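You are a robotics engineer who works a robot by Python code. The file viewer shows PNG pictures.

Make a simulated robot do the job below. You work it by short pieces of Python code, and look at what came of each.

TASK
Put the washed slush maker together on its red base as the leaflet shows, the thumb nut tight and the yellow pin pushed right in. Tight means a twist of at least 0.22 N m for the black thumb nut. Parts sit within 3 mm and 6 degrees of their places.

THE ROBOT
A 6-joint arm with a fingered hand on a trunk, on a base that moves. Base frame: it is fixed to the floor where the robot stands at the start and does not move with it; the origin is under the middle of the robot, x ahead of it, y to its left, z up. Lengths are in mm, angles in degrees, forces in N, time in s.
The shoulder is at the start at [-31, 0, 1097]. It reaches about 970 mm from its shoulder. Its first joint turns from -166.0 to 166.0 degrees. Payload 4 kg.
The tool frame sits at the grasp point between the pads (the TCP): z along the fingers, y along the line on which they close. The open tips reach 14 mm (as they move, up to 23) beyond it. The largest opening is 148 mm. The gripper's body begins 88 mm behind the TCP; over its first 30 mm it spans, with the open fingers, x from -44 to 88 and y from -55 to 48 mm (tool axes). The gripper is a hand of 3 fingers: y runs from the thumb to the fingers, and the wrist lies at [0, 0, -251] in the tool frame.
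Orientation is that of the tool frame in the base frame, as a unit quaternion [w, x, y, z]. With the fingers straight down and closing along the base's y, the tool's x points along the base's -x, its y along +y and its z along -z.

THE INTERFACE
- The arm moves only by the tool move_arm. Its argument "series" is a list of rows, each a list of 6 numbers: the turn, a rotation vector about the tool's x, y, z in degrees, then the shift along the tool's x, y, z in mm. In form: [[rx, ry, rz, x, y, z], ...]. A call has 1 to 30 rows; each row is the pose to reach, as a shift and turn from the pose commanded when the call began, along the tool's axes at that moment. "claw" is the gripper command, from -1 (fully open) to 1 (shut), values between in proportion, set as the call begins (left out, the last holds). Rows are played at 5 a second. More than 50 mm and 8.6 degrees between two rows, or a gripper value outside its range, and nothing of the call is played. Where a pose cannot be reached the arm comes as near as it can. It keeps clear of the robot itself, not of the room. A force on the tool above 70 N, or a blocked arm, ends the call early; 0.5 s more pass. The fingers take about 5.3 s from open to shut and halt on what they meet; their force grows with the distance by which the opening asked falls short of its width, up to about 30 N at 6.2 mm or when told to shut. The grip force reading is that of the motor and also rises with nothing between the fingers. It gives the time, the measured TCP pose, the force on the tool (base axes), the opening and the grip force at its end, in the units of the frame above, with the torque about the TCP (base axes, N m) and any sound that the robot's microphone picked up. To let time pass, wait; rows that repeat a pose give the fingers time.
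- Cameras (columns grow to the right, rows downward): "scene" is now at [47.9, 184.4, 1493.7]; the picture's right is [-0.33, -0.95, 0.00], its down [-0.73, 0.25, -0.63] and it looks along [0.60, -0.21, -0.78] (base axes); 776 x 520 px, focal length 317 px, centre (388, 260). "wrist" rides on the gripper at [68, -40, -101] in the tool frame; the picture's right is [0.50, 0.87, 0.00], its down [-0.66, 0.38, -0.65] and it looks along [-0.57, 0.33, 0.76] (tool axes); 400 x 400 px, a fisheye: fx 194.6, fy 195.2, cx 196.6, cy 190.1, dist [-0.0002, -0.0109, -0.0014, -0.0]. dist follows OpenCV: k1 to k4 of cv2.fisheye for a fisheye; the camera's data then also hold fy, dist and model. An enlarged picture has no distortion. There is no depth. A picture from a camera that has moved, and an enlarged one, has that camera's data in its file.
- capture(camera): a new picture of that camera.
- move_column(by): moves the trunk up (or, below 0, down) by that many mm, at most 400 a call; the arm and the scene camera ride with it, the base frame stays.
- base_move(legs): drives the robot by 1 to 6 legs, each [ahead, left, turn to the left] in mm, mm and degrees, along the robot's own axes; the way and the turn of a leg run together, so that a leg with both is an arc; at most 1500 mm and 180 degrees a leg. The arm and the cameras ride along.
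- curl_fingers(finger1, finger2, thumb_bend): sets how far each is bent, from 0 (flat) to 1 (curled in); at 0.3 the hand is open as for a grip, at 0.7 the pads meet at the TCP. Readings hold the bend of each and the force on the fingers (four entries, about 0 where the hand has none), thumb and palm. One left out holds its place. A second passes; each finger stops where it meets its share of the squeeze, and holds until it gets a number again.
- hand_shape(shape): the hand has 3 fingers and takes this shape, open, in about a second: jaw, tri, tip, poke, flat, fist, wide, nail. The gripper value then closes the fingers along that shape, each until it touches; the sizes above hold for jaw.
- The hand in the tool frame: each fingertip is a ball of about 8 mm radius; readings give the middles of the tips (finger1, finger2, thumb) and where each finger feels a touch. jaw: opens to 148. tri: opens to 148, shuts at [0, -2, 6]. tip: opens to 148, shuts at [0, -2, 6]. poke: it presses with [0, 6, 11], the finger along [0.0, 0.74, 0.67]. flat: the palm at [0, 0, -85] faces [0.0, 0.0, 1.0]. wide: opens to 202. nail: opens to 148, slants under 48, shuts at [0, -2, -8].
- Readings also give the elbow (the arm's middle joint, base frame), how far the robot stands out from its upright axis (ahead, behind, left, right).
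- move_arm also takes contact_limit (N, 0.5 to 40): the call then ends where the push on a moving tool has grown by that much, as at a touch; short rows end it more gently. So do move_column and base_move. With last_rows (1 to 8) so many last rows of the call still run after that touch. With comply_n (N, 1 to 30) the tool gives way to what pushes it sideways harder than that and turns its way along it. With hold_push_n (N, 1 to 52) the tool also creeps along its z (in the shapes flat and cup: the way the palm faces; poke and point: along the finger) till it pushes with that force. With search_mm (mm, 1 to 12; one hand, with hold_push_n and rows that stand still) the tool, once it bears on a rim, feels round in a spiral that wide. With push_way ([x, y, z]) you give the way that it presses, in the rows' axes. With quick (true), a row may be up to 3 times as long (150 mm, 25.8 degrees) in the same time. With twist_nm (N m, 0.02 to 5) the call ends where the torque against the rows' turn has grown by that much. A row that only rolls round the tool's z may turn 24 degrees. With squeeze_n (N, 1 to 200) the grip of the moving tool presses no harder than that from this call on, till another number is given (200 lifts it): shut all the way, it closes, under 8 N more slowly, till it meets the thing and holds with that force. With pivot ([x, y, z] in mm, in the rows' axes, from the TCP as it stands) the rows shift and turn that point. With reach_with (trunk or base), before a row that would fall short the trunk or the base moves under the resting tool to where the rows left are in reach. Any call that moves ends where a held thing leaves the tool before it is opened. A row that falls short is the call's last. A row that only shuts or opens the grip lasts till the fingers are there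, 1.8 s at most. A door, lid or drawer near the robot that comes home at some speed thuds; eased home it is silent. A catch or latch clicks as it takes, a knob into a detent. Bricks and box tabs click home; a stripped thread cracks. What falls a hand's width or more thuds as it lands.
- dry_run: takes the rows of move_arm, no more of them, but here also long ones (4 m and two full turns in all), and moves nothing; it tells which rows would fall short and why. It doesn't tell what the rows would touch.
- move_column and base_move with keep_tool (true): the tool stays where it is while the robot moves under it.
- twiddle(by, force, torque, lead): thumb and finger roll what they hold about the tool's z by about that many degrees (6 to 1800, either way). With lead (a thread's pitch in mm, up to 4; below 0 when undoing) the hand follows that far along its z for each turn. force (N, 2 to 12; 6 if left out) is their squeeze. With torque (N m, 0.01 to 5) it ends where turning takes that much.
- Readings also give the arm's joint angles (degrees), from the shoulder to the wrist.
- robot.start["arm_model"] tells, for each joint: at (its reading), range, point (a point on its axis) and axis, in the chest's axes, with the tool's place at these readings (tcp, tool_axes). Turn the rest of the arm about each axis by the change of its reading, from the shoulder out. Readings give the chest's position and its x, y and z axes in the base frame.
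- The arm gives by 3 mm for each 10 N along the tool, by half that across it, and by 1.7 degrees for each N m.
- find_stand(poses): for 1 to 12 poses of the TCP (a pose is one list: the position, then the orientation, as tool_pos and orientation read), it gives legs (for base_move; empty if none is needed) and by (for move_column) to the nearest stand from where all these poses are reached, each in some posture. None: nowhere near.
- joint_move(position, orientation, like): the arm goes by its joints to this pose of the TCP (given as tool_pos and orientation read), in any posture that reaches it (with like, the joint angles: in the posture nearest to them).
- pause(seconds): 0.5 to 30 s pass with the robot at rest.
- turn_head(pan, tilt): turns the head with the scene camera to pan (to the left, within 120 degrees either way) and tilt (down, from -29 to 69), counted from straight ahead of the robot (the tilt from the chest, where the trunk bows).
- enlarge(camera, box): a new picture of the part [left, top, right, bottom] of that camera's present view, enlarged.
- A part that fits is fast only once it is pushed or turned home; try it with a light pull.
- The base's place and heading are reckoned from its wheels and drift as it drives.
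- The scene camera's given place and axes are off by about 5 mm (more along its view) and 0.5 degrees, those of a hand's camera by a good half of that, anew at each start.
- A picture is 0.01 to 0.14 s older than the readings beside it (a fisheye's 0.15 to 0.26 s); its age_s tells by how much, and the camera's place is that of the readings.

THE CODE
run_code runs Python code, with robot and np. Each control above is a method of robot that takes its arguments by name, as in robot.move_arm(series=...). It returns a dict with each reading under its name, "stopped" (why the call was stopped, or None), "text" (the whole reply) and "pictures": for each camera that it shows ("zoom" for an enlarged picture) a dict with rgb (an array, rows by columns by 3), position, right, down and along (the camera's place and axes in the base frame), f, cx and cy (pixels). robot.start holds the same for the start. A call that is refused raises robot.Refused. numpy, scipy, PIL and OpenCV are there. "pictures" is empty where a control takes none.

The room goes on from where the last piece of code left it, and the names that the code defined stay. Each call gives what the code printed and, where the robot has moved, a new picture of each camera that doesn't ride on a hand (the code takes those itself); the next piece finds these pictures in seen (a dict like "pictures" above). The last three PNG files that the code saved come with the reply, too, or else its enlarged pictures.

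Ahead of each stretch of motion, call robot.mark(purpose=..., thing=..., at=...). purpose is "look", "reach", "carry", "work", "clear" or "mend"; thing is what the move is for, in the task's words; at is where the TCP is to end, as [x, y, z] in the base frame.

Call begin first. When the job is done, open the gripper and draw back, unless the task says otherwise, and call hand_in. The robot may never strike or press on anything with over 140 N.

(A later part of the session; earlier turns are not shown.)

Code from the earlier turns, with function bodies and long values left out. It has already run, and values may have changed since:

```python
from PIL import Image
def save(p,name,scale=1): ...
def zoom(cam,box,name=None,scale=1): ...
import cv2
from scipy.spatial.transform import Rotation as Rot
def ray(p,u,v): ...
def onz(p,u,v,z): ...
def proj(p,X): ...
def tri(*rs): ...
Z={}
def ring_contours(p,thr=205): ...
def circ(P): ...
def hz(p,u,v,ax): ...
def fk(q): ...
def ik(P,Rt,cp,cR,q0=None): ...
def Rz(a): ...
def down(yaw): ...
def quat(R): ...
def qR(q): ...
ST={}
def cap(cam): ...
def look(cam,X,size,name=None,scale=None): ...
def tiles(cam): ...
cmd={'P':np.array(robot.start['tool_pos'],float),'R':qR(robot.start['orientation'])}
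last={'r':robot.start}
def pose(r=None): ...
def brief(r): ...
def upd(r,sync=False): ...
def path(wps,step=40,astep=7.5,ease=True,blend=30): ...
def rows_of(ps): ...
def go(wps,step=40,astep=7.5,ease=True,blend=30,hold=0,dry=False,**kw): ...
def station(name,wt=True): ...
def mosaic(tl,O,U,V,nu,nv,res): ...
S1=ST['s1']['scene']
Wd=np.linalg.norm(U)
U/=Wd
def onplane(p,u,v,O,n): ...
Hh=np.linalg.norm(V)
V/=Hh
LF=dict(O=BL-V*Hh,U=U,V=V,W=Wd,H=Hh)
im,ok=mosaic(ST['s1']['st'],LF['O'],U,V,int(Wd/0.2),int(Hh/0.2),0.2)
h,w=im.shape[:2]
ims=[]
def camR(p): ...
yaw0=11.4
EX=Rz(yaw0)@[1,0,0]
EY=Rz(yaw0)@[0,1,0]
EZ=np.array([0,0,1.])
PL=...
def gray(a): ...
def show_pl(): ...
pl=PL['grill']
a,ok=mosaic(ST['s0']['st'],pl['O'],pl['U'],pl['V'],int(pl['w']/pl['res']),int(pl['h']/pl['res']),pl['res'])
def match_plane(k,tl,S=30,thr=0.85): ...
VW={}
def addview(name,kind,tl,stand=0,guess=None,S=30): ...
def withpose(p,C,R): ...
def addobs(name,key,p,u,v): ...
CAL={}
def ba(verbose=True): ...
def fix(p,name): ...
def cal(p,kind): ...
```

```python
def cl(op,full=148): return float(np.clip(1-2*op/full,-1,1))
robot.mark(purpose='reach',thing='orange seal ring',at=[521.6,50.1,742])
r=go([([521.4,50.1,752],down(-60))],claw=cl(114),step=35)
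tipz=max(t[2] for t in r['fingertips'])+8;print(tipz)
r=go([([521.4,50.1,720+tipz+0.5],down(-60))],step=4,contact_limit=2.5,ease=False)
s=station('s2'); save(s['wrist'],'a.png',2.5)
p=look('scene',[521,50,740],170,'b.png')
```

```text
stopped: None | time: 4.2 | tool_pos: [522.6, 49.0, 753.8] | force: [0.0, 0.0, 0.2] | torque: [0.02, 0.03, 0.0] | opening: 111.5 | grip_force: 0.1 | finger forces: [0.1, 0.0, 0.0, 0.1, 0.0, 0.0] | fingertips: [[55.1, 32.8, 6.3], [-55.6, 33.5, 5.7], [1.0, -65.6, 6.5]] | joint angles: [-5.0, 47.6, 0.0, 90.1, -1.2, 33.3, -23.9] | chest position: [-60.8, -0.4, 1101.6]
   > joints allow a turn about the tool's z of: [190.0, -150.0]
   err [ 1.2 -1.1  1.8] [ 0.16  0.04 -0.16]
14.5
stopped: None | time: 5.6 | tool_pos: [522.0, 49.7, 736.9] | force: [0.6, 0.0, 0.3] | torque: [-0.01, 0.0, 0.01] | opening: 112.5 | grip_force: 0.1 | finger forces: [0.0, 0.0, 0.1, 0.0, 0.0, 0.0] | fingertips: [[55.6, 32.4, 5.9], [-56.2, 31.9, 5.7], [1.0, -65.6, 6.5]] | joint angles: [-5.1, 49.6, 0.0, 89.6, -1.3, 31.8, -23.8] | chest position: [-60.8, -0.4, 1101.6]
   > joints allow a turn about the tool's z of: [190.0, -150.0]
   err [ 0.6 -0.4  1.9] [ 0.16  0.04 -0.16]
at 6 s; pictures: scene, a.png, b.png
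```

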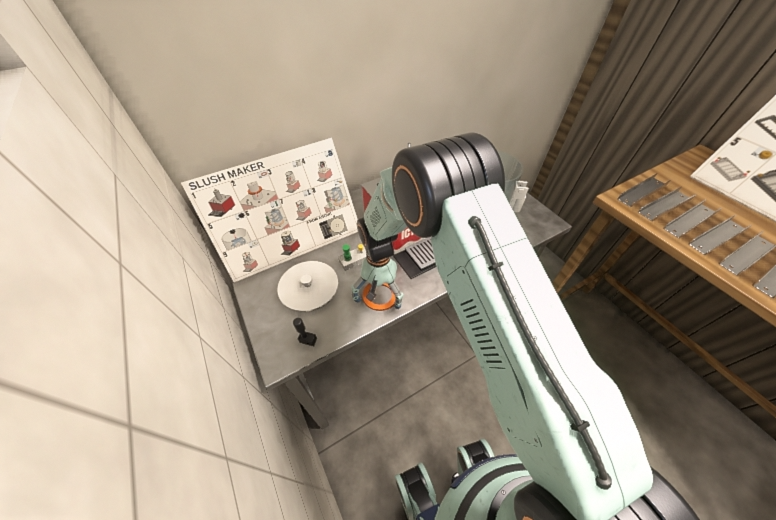

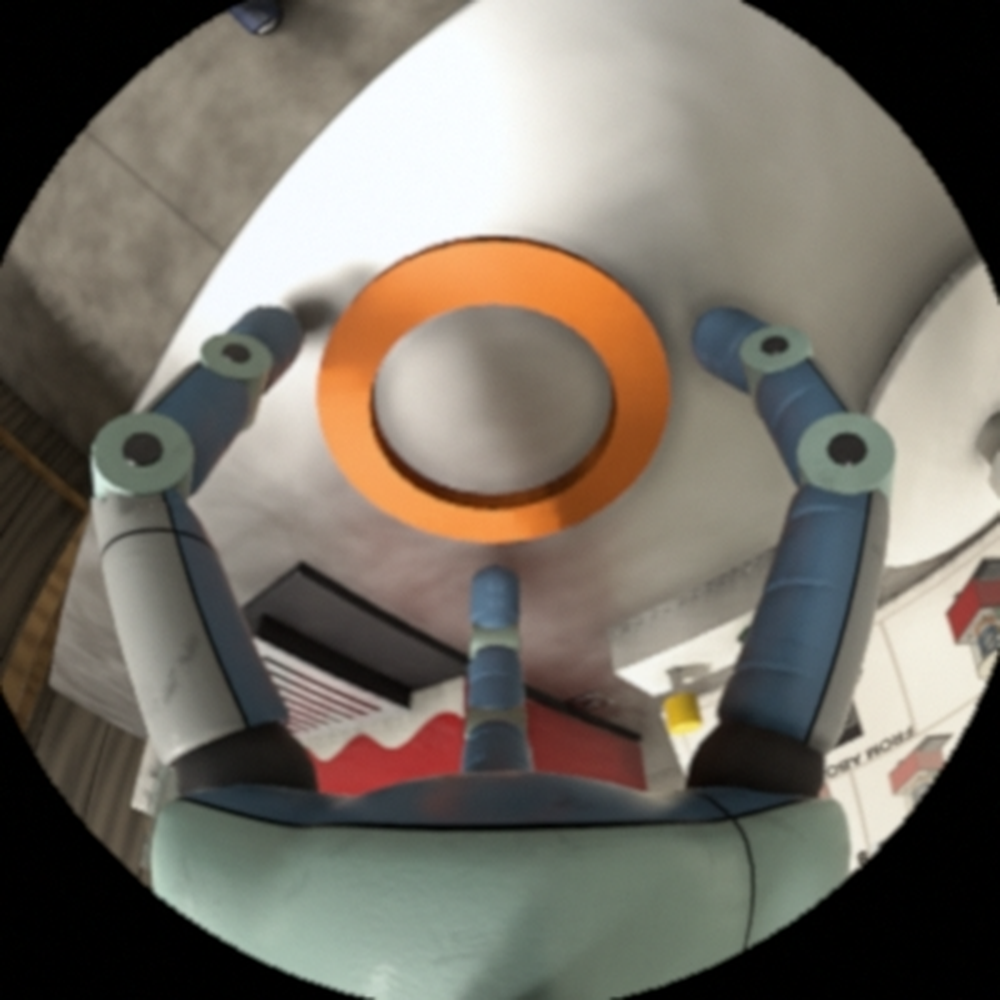

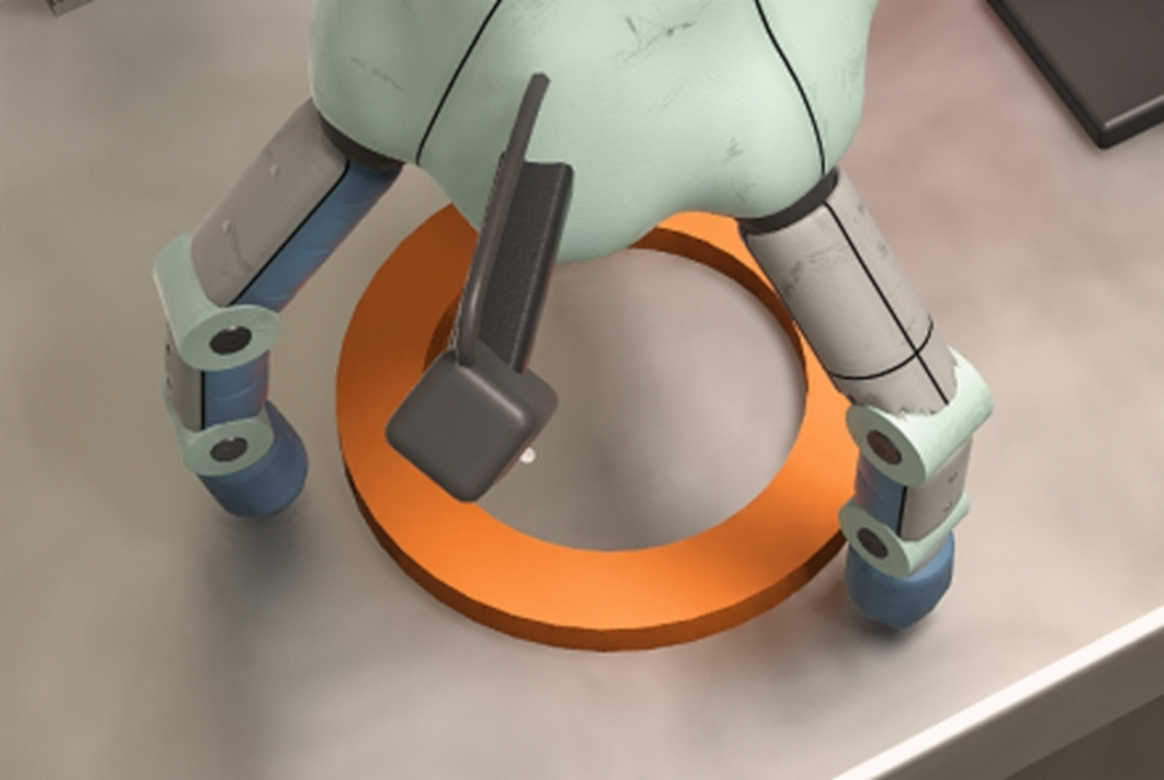

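```python
Z['ring_w2']=look('wrist',[521.6,50.1,728],125)
addview('s2w','wrist',ST['s2']['wt'])
r=go([([521.4,50.1,732],down(-60))],step=1.5,contact_limit=1.5,ease=False)
r=go([(cmd['P'],down(-60))],claw=1,squeeze_n=8,hold=1)
print(r['text'])
save(cap('wrist'),'a.png',2.5)
```

```text
s2w {'leaf': 18, 'front': 0, 'grill': 0}
stopped: stopped in row 2: the force on the tool changed by as much as was asked; the commanded pose now lies on the row's line, as far along as the tool got | time: 6.7 | tool_pos: [521.4, 50.0, 734.9] | force: [-0.1, 0.2, 0.1] | torque: [0.0, -0.01, 0.0] | opening: 112.5 | grip_force: 0.0 | finger forces: [0.1, 0.3, 0.0, 0.0, 0.1, 0.1] | fingertips: [[55.6, 32.4, 5.9], [-56.2, 31.9, 5.7], [1.0, -65.6, 6.5]] | joint angles: [-5.1, 49.9, 0.0, 89.6, -1.3, 31.6, -23.8] | chest position: [-60.9, -0.4, 1101.5]
   > touch: [-, [-59.9, 31.4, 13.2], -]
   > joints allow a turn about the tool's z of: [190.0, -150.0]
   > stopped in row 2: the force on the tool changed by as much as was asked; the commanded pose now lies on the row's line, as far along as the tool got
   err [0. 0. 0.] [0. 0. 0.]
stopped: None | time: 7.6 | tool_pos: [521.6, 50.1, 735.2] | force: [0.8, 0.3, 1.3] | torque: [0.0, -0.07, -0.01] | opening: 98.5 | grip_force: 0.0 | finger forces: [0.9, 0.6, 0.0, 0.0, 0.0, 0.1] | fingertips: [[47.3, 28.3, 5.6], [-48.2, 28.7, 4.9], [0.0, -61.6, 6.4]] | joint angles: [-5.1, 49.8, 0.0, 89.6, -1.3, 31.6, -23.8] | chest position: [-60.9, -0.4, 1101.6]
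   > touch: [[47.3, 26.7, 11.7], [-49.0, 25.8, 13.6], -]
   > joints allow a turn about the tool's z of: [190.0, -150.0]
   err [0.2 0.1 0.3] [ 0.1  -0.06 -0.16]
time: 7.6
tool_pos: [521.6, 50.1, 735.2]
orientation: [0.0, 0.501, 0.865, 0.001]
force: [0.8, 0.3, 1.3]
torque: [0.0, -0.07, -0.01]
opening: 98.5
grip_force: 0.0
shape: jaw
bend: [0.44, 0.45, 0.42]
finger forces: [0.9, 0.6, 0.0, 0.0, 0.0, 0.1]
fingertips: [[47.3, 28.3, 5.6], [-48.2, 28.7, 4.9], [0.0, -61.6, 6.4]]
touch: [[47.3, 26.7, 11.7], [-49.0, 25.8, 13.6], -]
joint angles: [-5.1, 49.8, 0.0, 89.6, -1.3, 31.6, -23.8]
elbow: [307.9, 27.0, 1261.5]
joints allow a turn about the tool's z of: [190.0, -150.0]
trunk travel left (down, up): [-249.0, 68.0]
robot x, y, heading: [0.2, -1.2, 0.0]
stands out: [596.0, 293.0, 353.0, 260.0]
chest position: [-60.9, -0.4, 1101.6]
chest axes: [[0.9879, 0.0, -0.1548], [0.0, 1.0, 0.0], [0.1548, 0.0, 0.9879]]
head pan, tilt: [-19.0, 51.0]
at 8 s; pictures: scene, a.png
```

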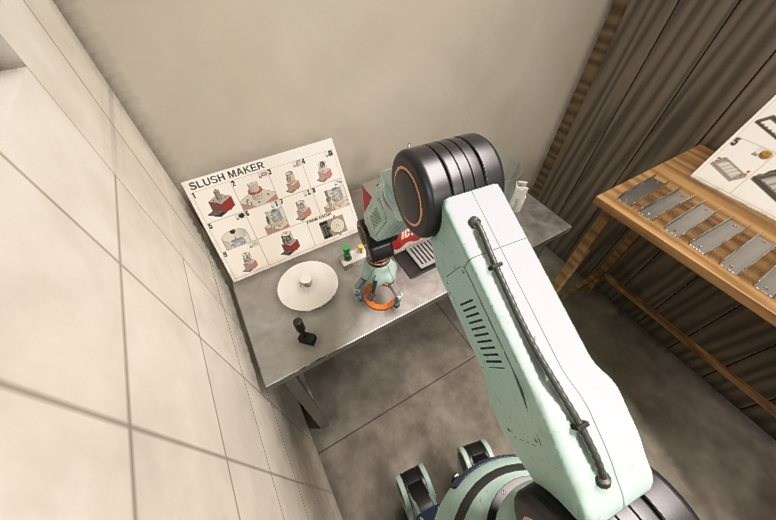

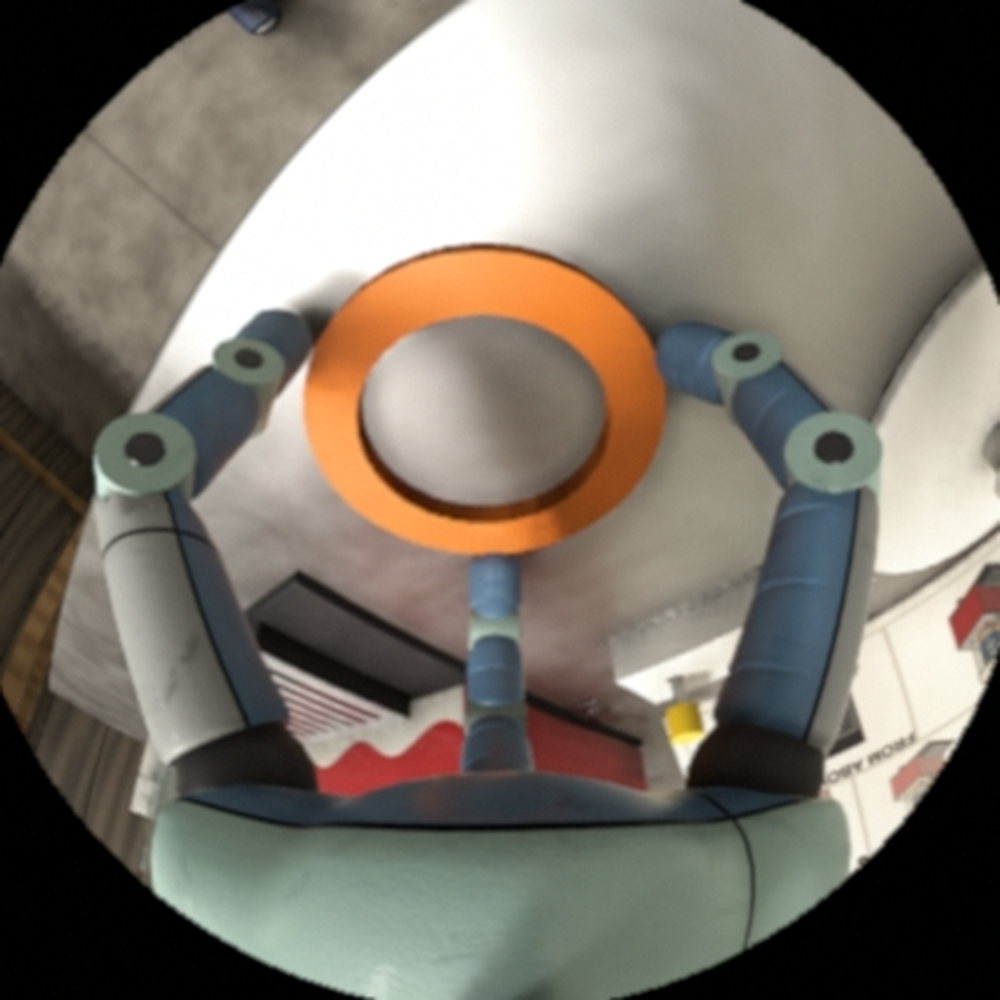

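```python
r=upd(robot.pause(seconds=0.5));brief(r)
save(cap('wrist'),'a.png',2.5);cap('scene')
p=zoom('scene',[480,140,580,240],'b.png',1.5);Z['tap_s2']=p
p=look('scene',[521,50,740],170,'c.png')
```

```text
stopped: None | time: 8.5 | tool_pos: [521.7, 51.5, 735.1] | force: [0.8, -0.1, 2.4] | torque: [0.0, -0.03, 0.01] | opening: 92.9 | grip_force: 8.8 | finger forces: [6.9, 7.1, 0.1, 0.0, 6.7, 0.0] | fingertips: [[46.4, 25.7, 5.9], [-46.6, 25.7, 6.5], [-0.6, -58.7, 5.6]] | joint angles: [-5.1, 49.8, 0.0, 89.6, -1.3, 31.5, -23.7] | chest position: [-60.9, -0.4, 1101.6]
   > mean force: [0.21, -0.04, 2.26]
   > touch: [[41.6, 23.5, 7.2], [-42.1, 22.8, 7.8], [0.0, -54.2, 6.5]]
at 9 s; pictures: scene, a.png, b.png, c.png
```

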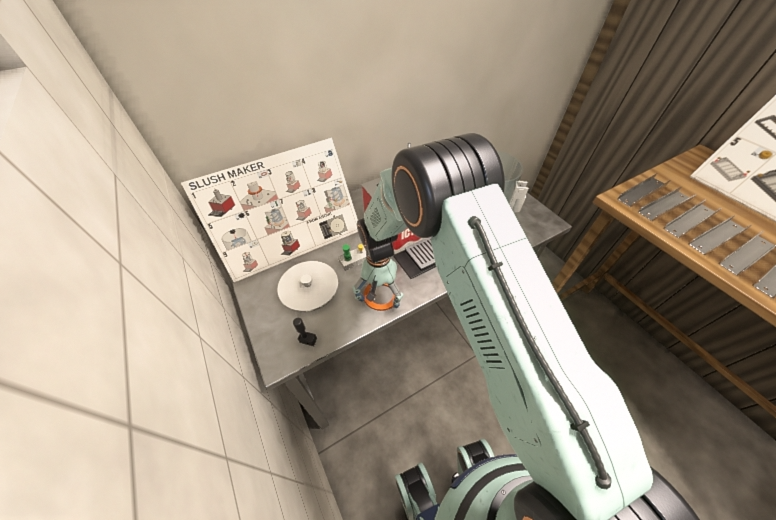

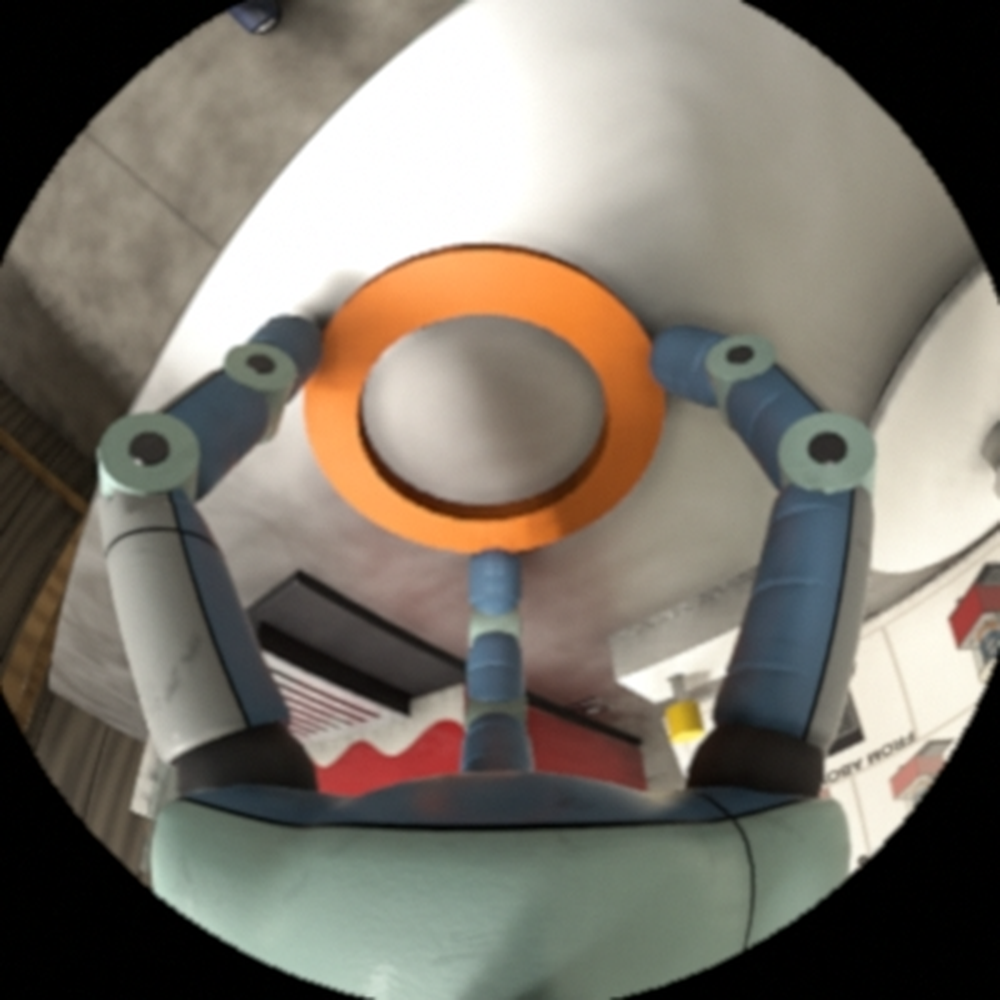

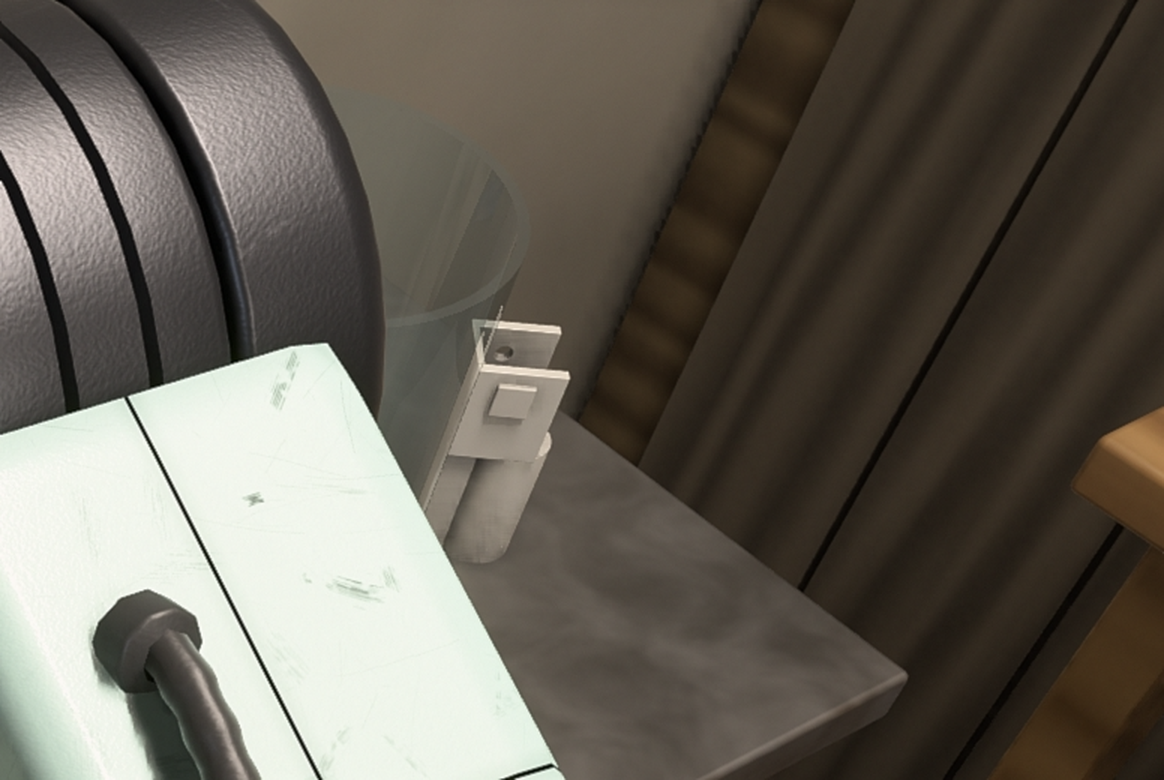

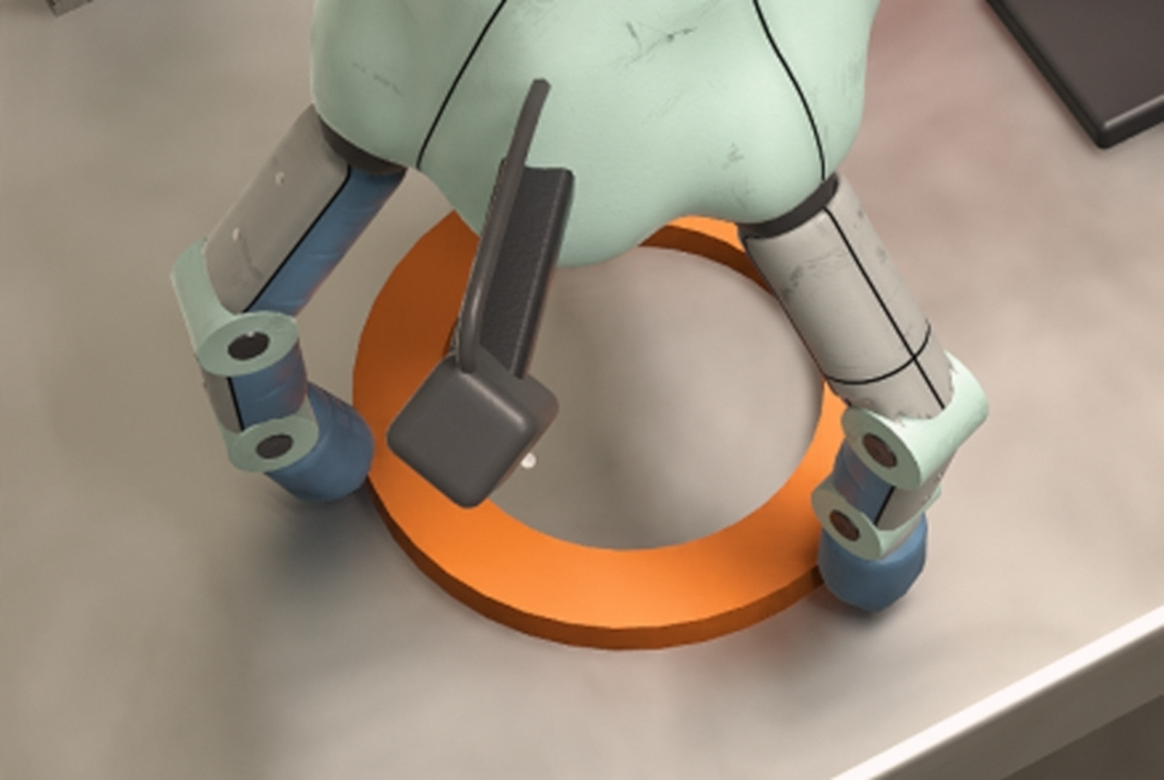

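```python
robot.mark(purpose='carry',thing='orange seal ring',at=[770,-128,960])
r=go([([521.4,50.1,800],down(-60)),([495,0,1105],down(-60))],step=35)
s=station('s3'); save(s['wrist'],'a.png',2.5)
for (u,v) in [(596,200),(776,322)]: print([onz(S1,u,v,z) for z in (700,750,800)])
print(onz(S1,633,297,150),onz(S1,776,410,150))
```

```text
stopped: stopped in row 5: the held thing left the tool; the commanded pose is now the measured one | time: 9.9 | tool_pos: [514.8, 42.6, 856.2] | force: [-0.6, 0.1, -0.1] | torque: [-0.01, -0.06, -0.01] | opening: 57.6 | grip_force: 0.0 | finger forces: [0.0, 0.1, 0.0, 0.0, 0.0, 0.0] | fingertips: [[29.2, 16.8, 5.9], [-28.1, 16.0, 6.4], [-0.3, -39.5, 6.2]] | joint angles: [-4.4, 35.2, 0.0, 94.2, -0.8, 41.5, -24.9] | chest position: [-61.0, -0.4, 1101.5]
   > joints allow a turn about the tool's z of: [190.0, -140.0]
   > stopped in row 5: the held thing left the tool; the commanded pose is now the measured one
   err [0. 0. 0.] [0. 0. 0.]
[array([ 676.24, -871.79,  700.  ]), array([ 636.65, -805.24,  750.  ]), array([ 597.06, -738.7 ,  800.  ])]
[array([  93.64, -974.83,  700.  ]), array([  90.76, -901.8 ,  750.  ]), array([  87.87, -828.76,  800.  ])]
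[  454.44 -1249.71   150.  ] [ -142.29 -1370.47   150.  ]
at 12 s; pictures: scene, a.png
```

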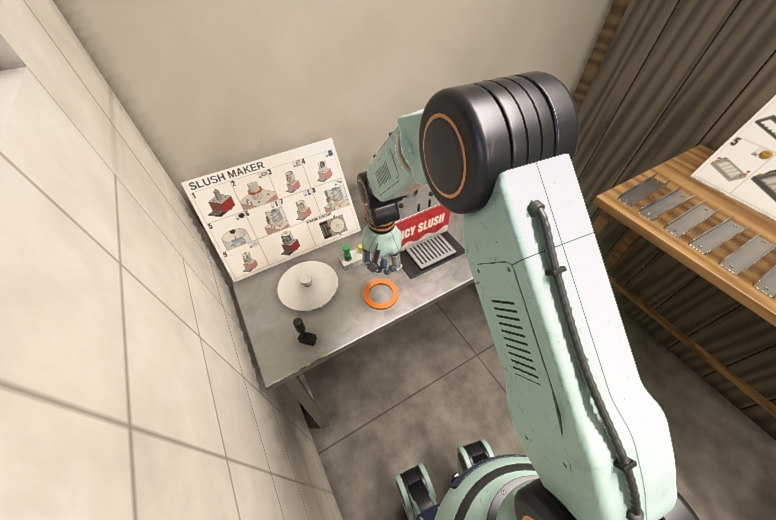

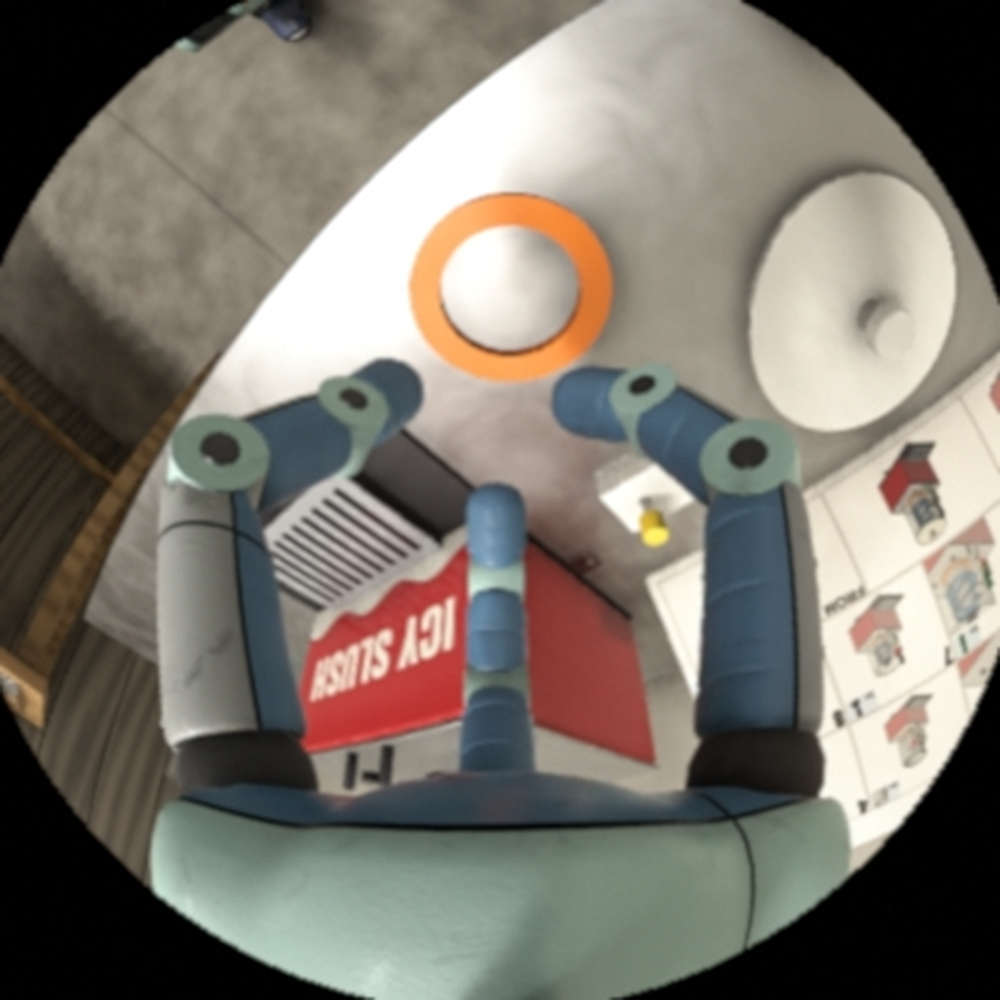

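```python
P,R=pose()
p=zoom('wrist',[115,130,185,195],'a.png',2.5)
p=look('scene',P+[0,0,5],110,'b.png')
Z['ring_w3']=look('wrist',[522,48,728],125,'c.png')
addview('s3w','wrist',ST['s3']['wt']);ba()
for z in [726,728,730]:
    print(z,[circ(np.array([onz(fix(Z[k],n),u,v,z) for u,v in ring_contours(Z[k],t)[0][::4]])) for k,n,t in [('ring_s','s0s',190),('ring_w','s0w',190),('ring_w1','s1w',190),('ring_w2','s2w',130),('ring_w3','s3w',160)]])
for k in ['s0','s1','s2','s3']:
    P_,R_=pose(ST[k]['r']);w=ST[k]['wrist'];print(R_.T@(w['position']-P_),[np.round(R_.T@w[a],4).tolist() for a in ('right','down','along')])
```

```text
s3w {'leaf': 40, 'front': 24, 'grill': 0}
wrist [ 0.35  0.71  2.07 -0.25 -0.04 -0.13] [1.25 1.99 2.28 0.12 0.18 0.21]
scene [-1.17 -4.03 -2.73 -0.49 -0.22  0.13] [2.   2.23 2.84 0.13 0.18 0.21]
stands []
s0s [ 0.   -0.04 -0.01  0.    0.    0.  ] 81 med 0.26
s1s [ 0.01  0.04  0.02 -0.    0.   -0.  ] 142 med 0.22
s0w [-0.04  0.11  0.32  0.01 -0.01  0.06] 99 med 0.17
s1w [-0.04 -0.01 -0.15 -0.07  0.09  0.09] 82 med 0.23
s2w [ 0.54 -0.27  0.83  0.08 -0.16 -0.09] 18 med 0.17
s3w [-0.5   0.17 -1.04 -0.04  0.06 -0.05] 64 med 0.24
726 [array([522.09,  50.29,  50.27,   0.11]), array([522.25,  50.36,  50.14,   0.16]), array([522.15,  50.27,  50.16,   0.14]), array([521.04,  51.1 ,  44.29,   7.31]), array([523.59,  46.85,  44.41,   7.27])]
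728 [array([520.86,  50.63,  50.14,   0.11]), array([521.34,  51.1 ,  49.93,   0.16]), array([521.66,  50.54,  49.8 ,   0.14]), array([519.84,  51.79,  43.49,   7.18]), array([522.93,  47.14,  44.02,   7.2 ])]
730 [array([519.64,  50.98,  50.01,   0.11]), array([520.44,  51.85,  49.72,   0.16]), array([521.17,  50.81,  49.44,   0.14]), array([518.64,  52.48,  42.69,   7.05]), array([522.27,  47.43,  43.63,   7.14])]
[  68.4  -40.9 -102.8] [[0.4993, 0.8664, 0.0003], [-0.6555, 0.378, -0.6539], [-0.5667, 0.3263, 0.7565]]
[  69.56  -38.77 -102.34] [[0.5004, 0.8658, 0.0004], [-0.6546, 0.3786, -0.6543], [-0.5667, 0.3271, 0.7562]]
[  70.09  -40.23 -100.04] [[0.5013, 0.8652, 0.0013], [-0.6523, 0.3789, -0.6565], [-0.5685, 0.3283, 0.7543]]
[  67.26  -39.92 -101.9 ] [[0.5017, 0.865, -0.0004], [-0.6541, 0.379, -0.6546], [-0.5661, 0.3286, 0.756]]
at 12 s; pictures: a.png, b.png, c.png
```

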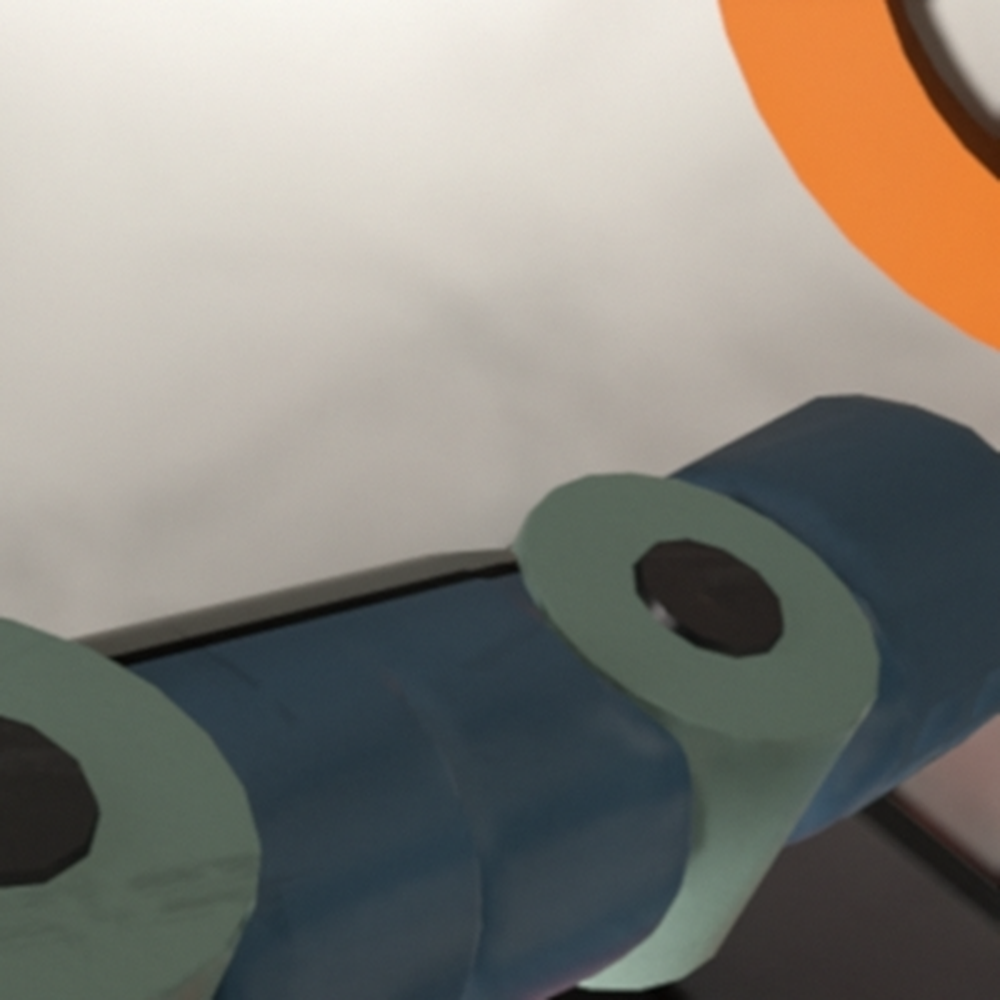

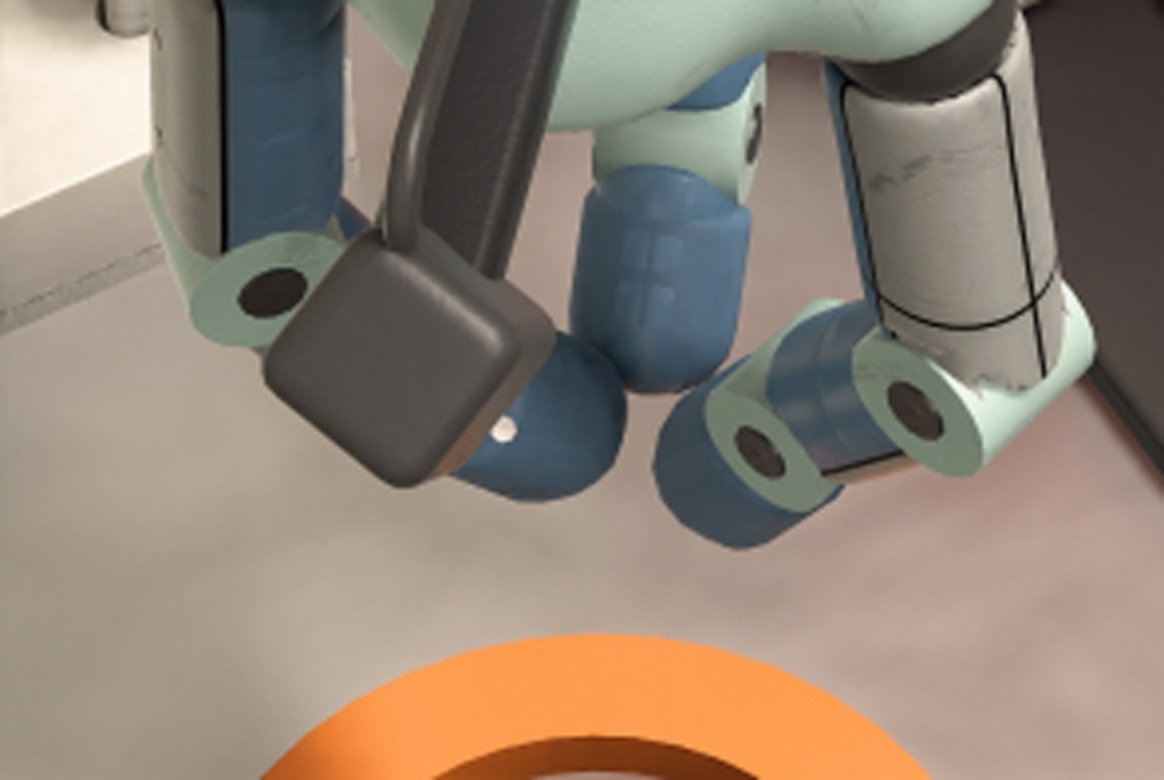

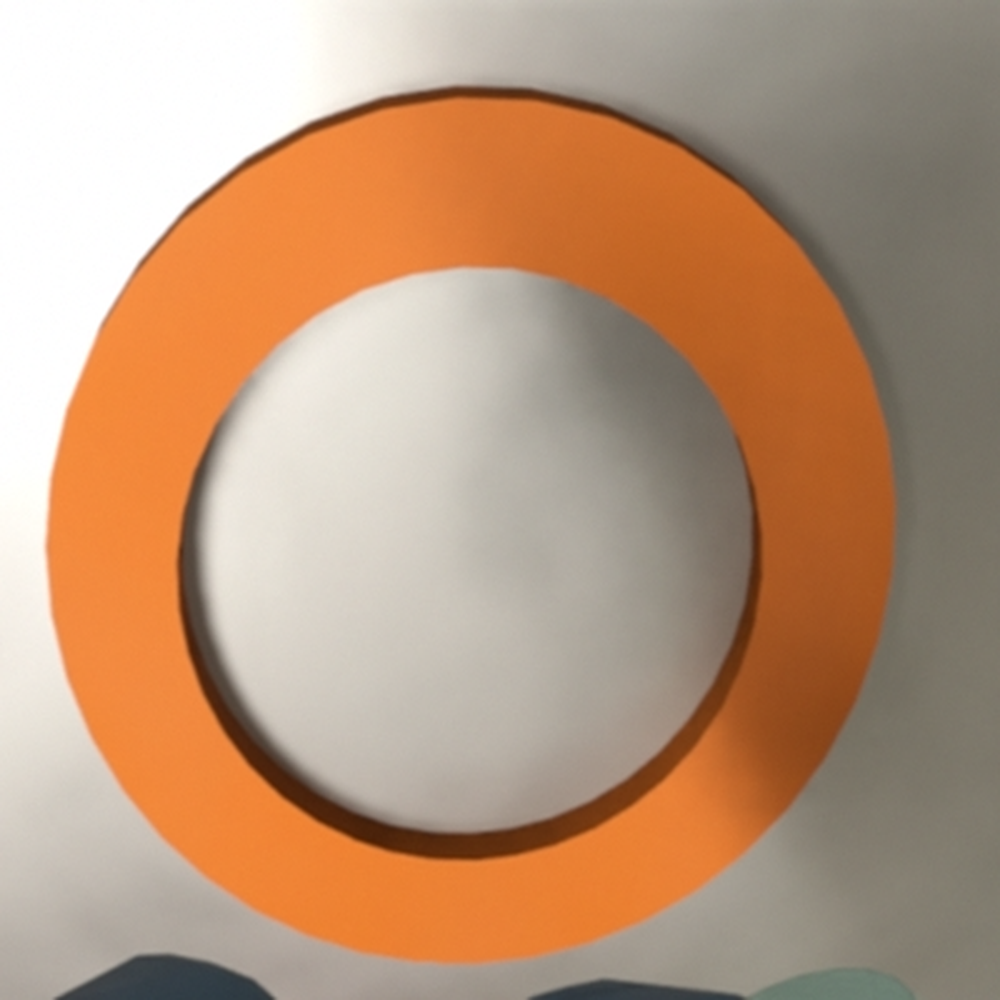

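```python
robot.mark(purpose='mend',thing='orange seal ring',at=[523.3,47.2,734])
r=go([([523.3,47.2,752],down(-60))],claw=cl(112),step=5.6,squeeze_n=200)
if r['opening']>107:
    r=go([([523.3,47.2,733],down(-60))],step=4,contact_limit=3,ease=False)
    r=go([([523.3,47.2,cmd['P'][2]],down(-60))],hold=3,hold_push_n=5)
    r=go([(cmd['P'],cmd['R'])],claw=1,squeeze_n=5,hold_push_n=5,hold=7)
save(cap('wrist'),'a.png',2.5)
```

```text
stopped: None | time: 16.2 | tool_pos: [522.2, 46.9, 752.4] | force: [-1.0, -0.2, -0.6] | torque: [-0.03, 0.04, 0.0] | opening: 108.5 | grip_force: 0.0 | finger forces: [0.1, 0.1, 0.0, 0.1, 0.0, 0.1] | fingertips: [[55.3, 32.9, 6.5], [-54.4, 32.1, 5.9], [0.8, -64.4, 5.4]] | joint angles: [-4.7, 47.9, 0.0, 90.0, -1.1, 33.1, -24.3] | chest position: [-60.8, -0.4, 1101.6]
   > joints allow a turn about the tool's z of: [190.0, -140.0]
   err [-1.1 -0.3  0.4] [ 0.16  0.04 -0.16]
stopped: stopped in row 5: the force on the tool changed by as much as was asked; the commanded pose now lies on the row's line, as far along as the tool got | time: 18.1 | tool_pos: [523.6, 45.7, 734.9] | force: [-0.6, 0.6, 1.0] | torque: [0.01, -0.01, 0.03] | opening: 108.5 | grip_force: 0.1 | finger forces: [0.2, 0.4, 0.1, 0.0, 0.0, 0.1] | fingertips: [[55.3, 32.9, 6.5], [-54.4, 32.1, 5.9], [0.8, -64.4, 5.4]] | joint angles: [-4.7, 50.0, 0.0, 89.3, -1.2, 31.8, -24.3] | chest position: [-60.9, -0.4, 1101.5]
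   > touch: [-, [-58.1, 32.9, 14.1], -]
   > joints allow a turn about the tool's z of: [190.0, -140.0]
   > stopped in row 5: the force on the tool changed by as much as was asked; the commanded pose now lies on the row's line, as far along as the tool got
   err [0. 0. 0.] [0. 0. 0.]
stopped: None | time: 19.0 | tool_pos: [523.2, 46.9, 733.6] | force: [-0.5, -1.3, 5.6] | torque: [0.22, -0.04, -0.06] | opening: 110.8 | grip_force: 0.1 | finger forces: [3.8, 1.2, 0.0, 0.1, 0.0, 0.0] | fingertips: [[54.5, 31.4, 5.4], [-56.6, 32.0, 6.9], [0.8, -64.4, 5.4]] | joint angles: [-4.8, 50.0, 0.0, 89.3, -1.3, 31.6, -24.4] | chest position: [-61.1, -0.5, 1101.6]
   > mean force: [-0.06, -1.24, 4.35]
   > touch: [[59.4, 31.5, 14.4], [-59.8, 33.2, 13.3], -]
   > joints allow a turn about the tool's z of: [190.0, -150.0]
   err [0. 0. 0.] [0. 0. 0.]
stopped: None | time: 22.5 | tool_pos: [523.5, 47.8, 733.9] | force: [0.1, 0.0, 6.1] | torque: [0.14, -0.13, 0.01] | opening: 93.0 | grip_force: 4.6 | finger forces: [8.2, 6.7, 0.1, 0.0, 4.2, 0.1] | fingertips: [[47.9, 27.9, 5.2], [-45.2, 26.0, 5.3], [-0.2, -58.0, 5.6]] | joint angles: [-4.9, 50.0, 0.0, 89.3, -1.7, 31.4, -24.1] | chest position: [-61.3, -0.4, 1101.6]
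   > mean force: [0.47, 0.24, 5.05]
   > touch: [[47.4, 26.6, 9.9], [-42.1, 23.3, 10.4], [0.8, -51.4, 6.4]]
   > joints allow a turn about the tool's z of: [190.0, -150.0]
   err [0. 0. 0.] [0. 0. 0.]
at 23 s; pictures: scene, a.png
```

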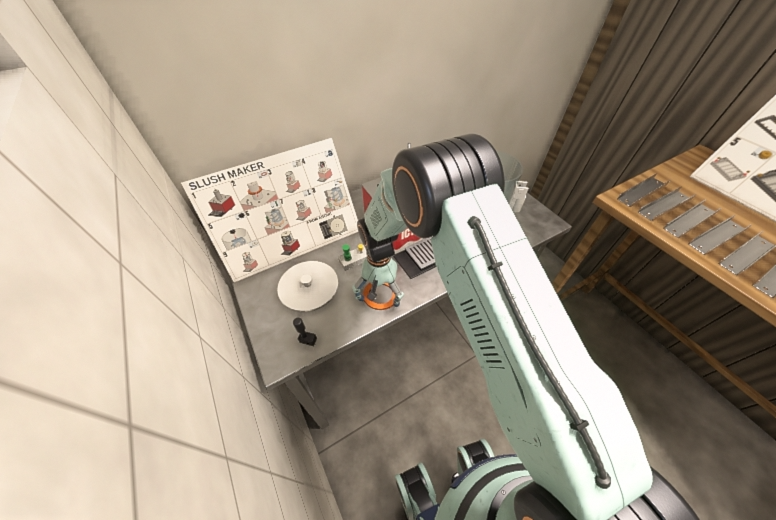

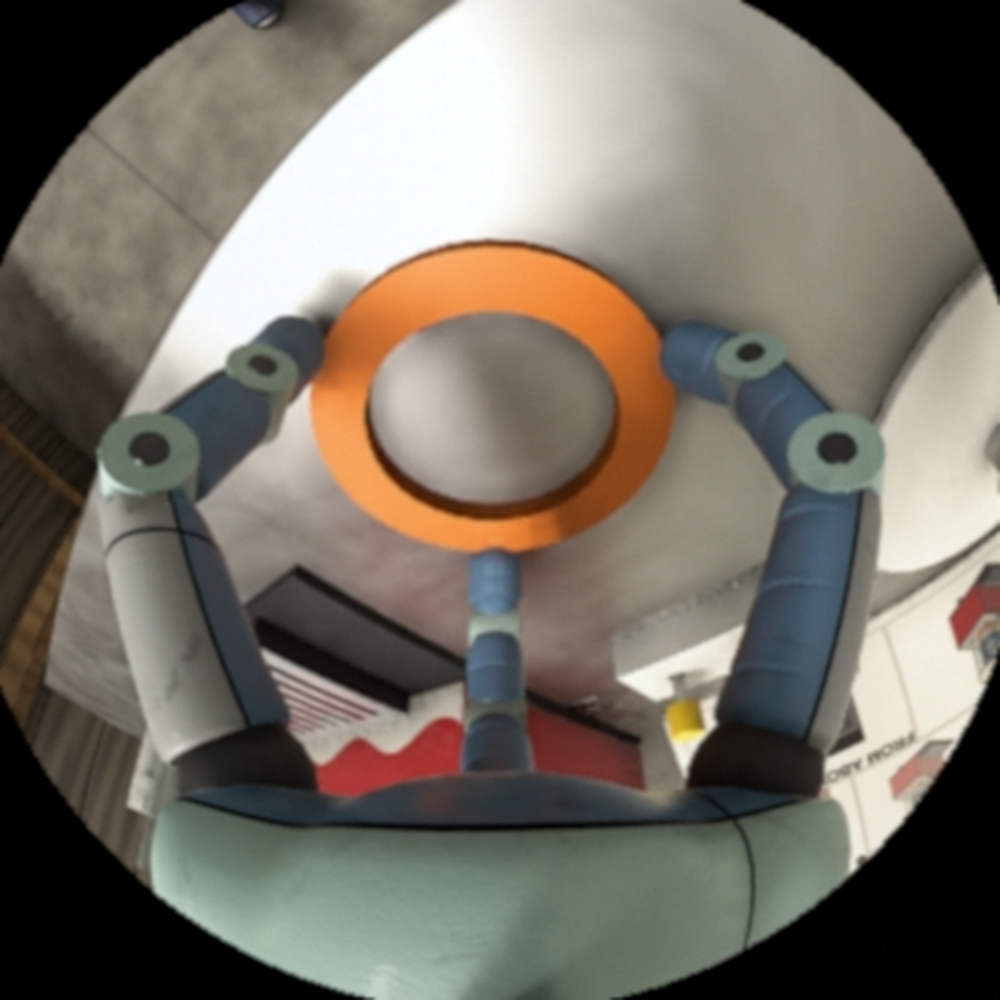

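```python
P,R=pose();print(last['r']['orientation'],np.degrees(Rot.from_matrix(R@down(-60).T).as_rotvec()))
ims=[]
for t in last['r']['fingertips']:
    ims.append(look('wrist',P+R@np.array(t),40)['rgb'])
Image.fromarray(np.hstack(ims)).save('a.png')
cap('scene');p=look('scene',[523,47,735],140,'b.png')
```

```text
[0.004, 0.498, 0.867, 0.003] [ 0.07 -0.57  0.25]
at 23 s; pictures: a.png, b.png
```

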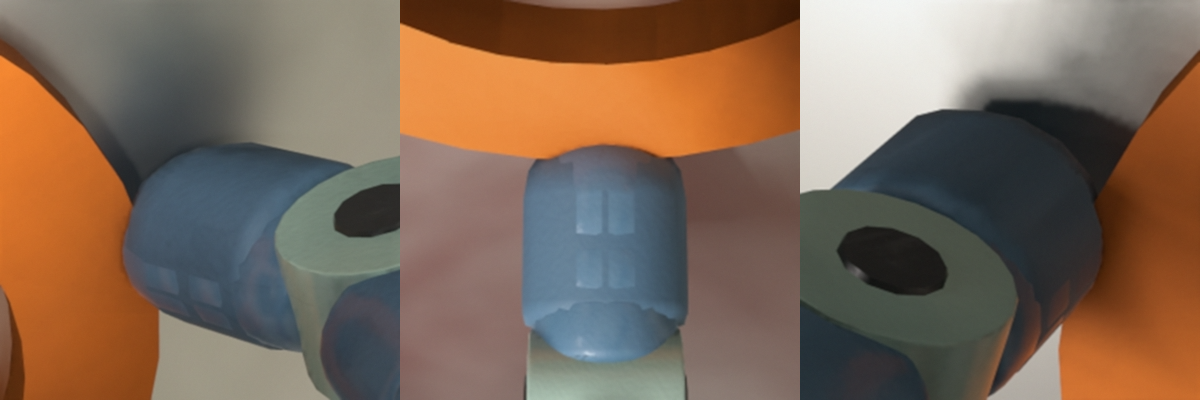

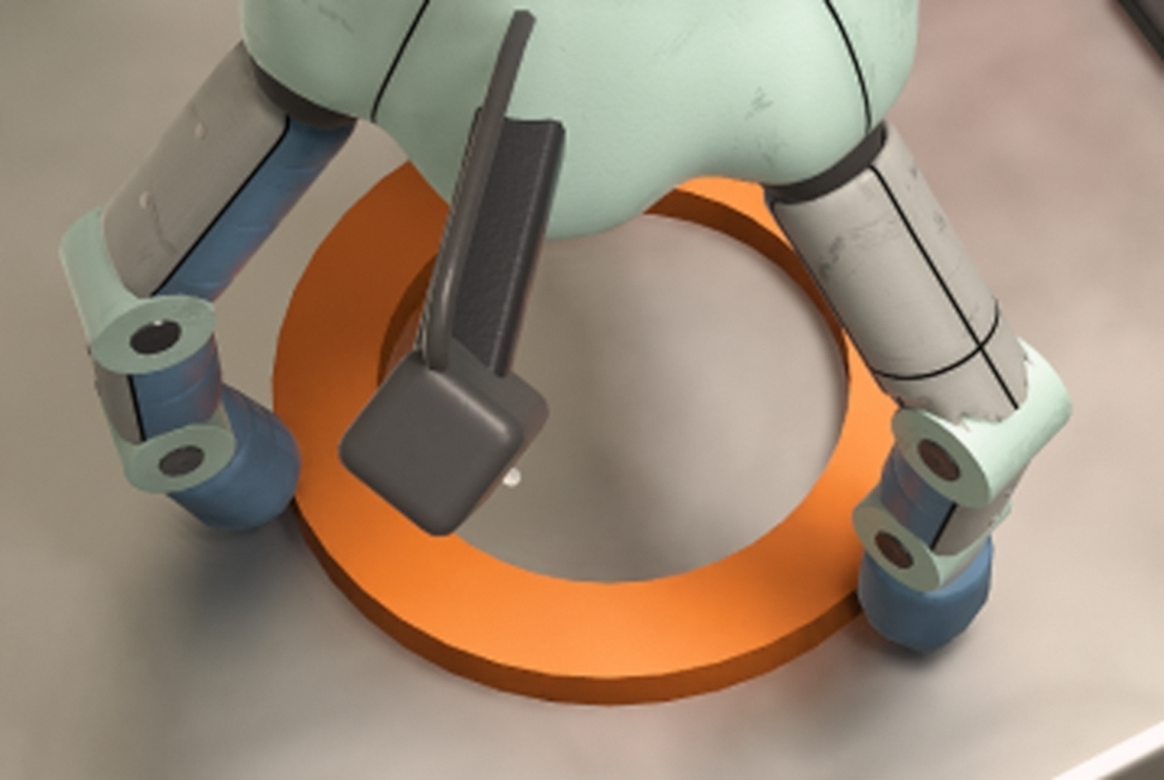

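```python
robot.mark(purpose='carry',thing='orange seal ring',at=[770,-128,960])
r=go([(cmd['P']+[0,0,12],cmd['R'])],step=4,ease=False)
P,R=pose();cap('wrist');ims=[]
for t in last['r']['fingertips']:
    ims.append(look('wrist',P+R@np.array(t),40)['rgb'])
Image.fromarray(np.hstack(ims)).save('a.png')
cap('scene');p=look('scene',[523,47,745],140,'b.png')
```

```text
stopped: None | time: 23.5 | tool_pos: [520.9, 48.0, 743.9] | force: [0.1, 0.3, 0.3] | torque: [0.01, 0.01, 0.01] | opening: 92.9 | grip_force: 4.8 | finger forces: [5.1, 4.7, 0.0, 0.0, 3.9, 0.0] | fingertips: [[47.9, 27.9, 5.2], [-45.0, 26.5, 5.2], [-0.2, -58.0, 5.6]] | joint angles: [-5.0, 48.8, 0.0, 89.7, -1.9, 32.5, -23.8] | chest position: [-60.8, -0.4, 1101.6]
   > touch: [[42.7, 24.9, 6.7], [-39.7, 22.8, 7.2], [1.2, -52.0, 6.9]]
   > joints allow a turn about the tool's z of: [190.0, -150.0]
   err [-2.6  0.2 -2. ] [-0.23  0.53  0.1 ]
at 24 s; pictures: scene, a.png, b.png
```

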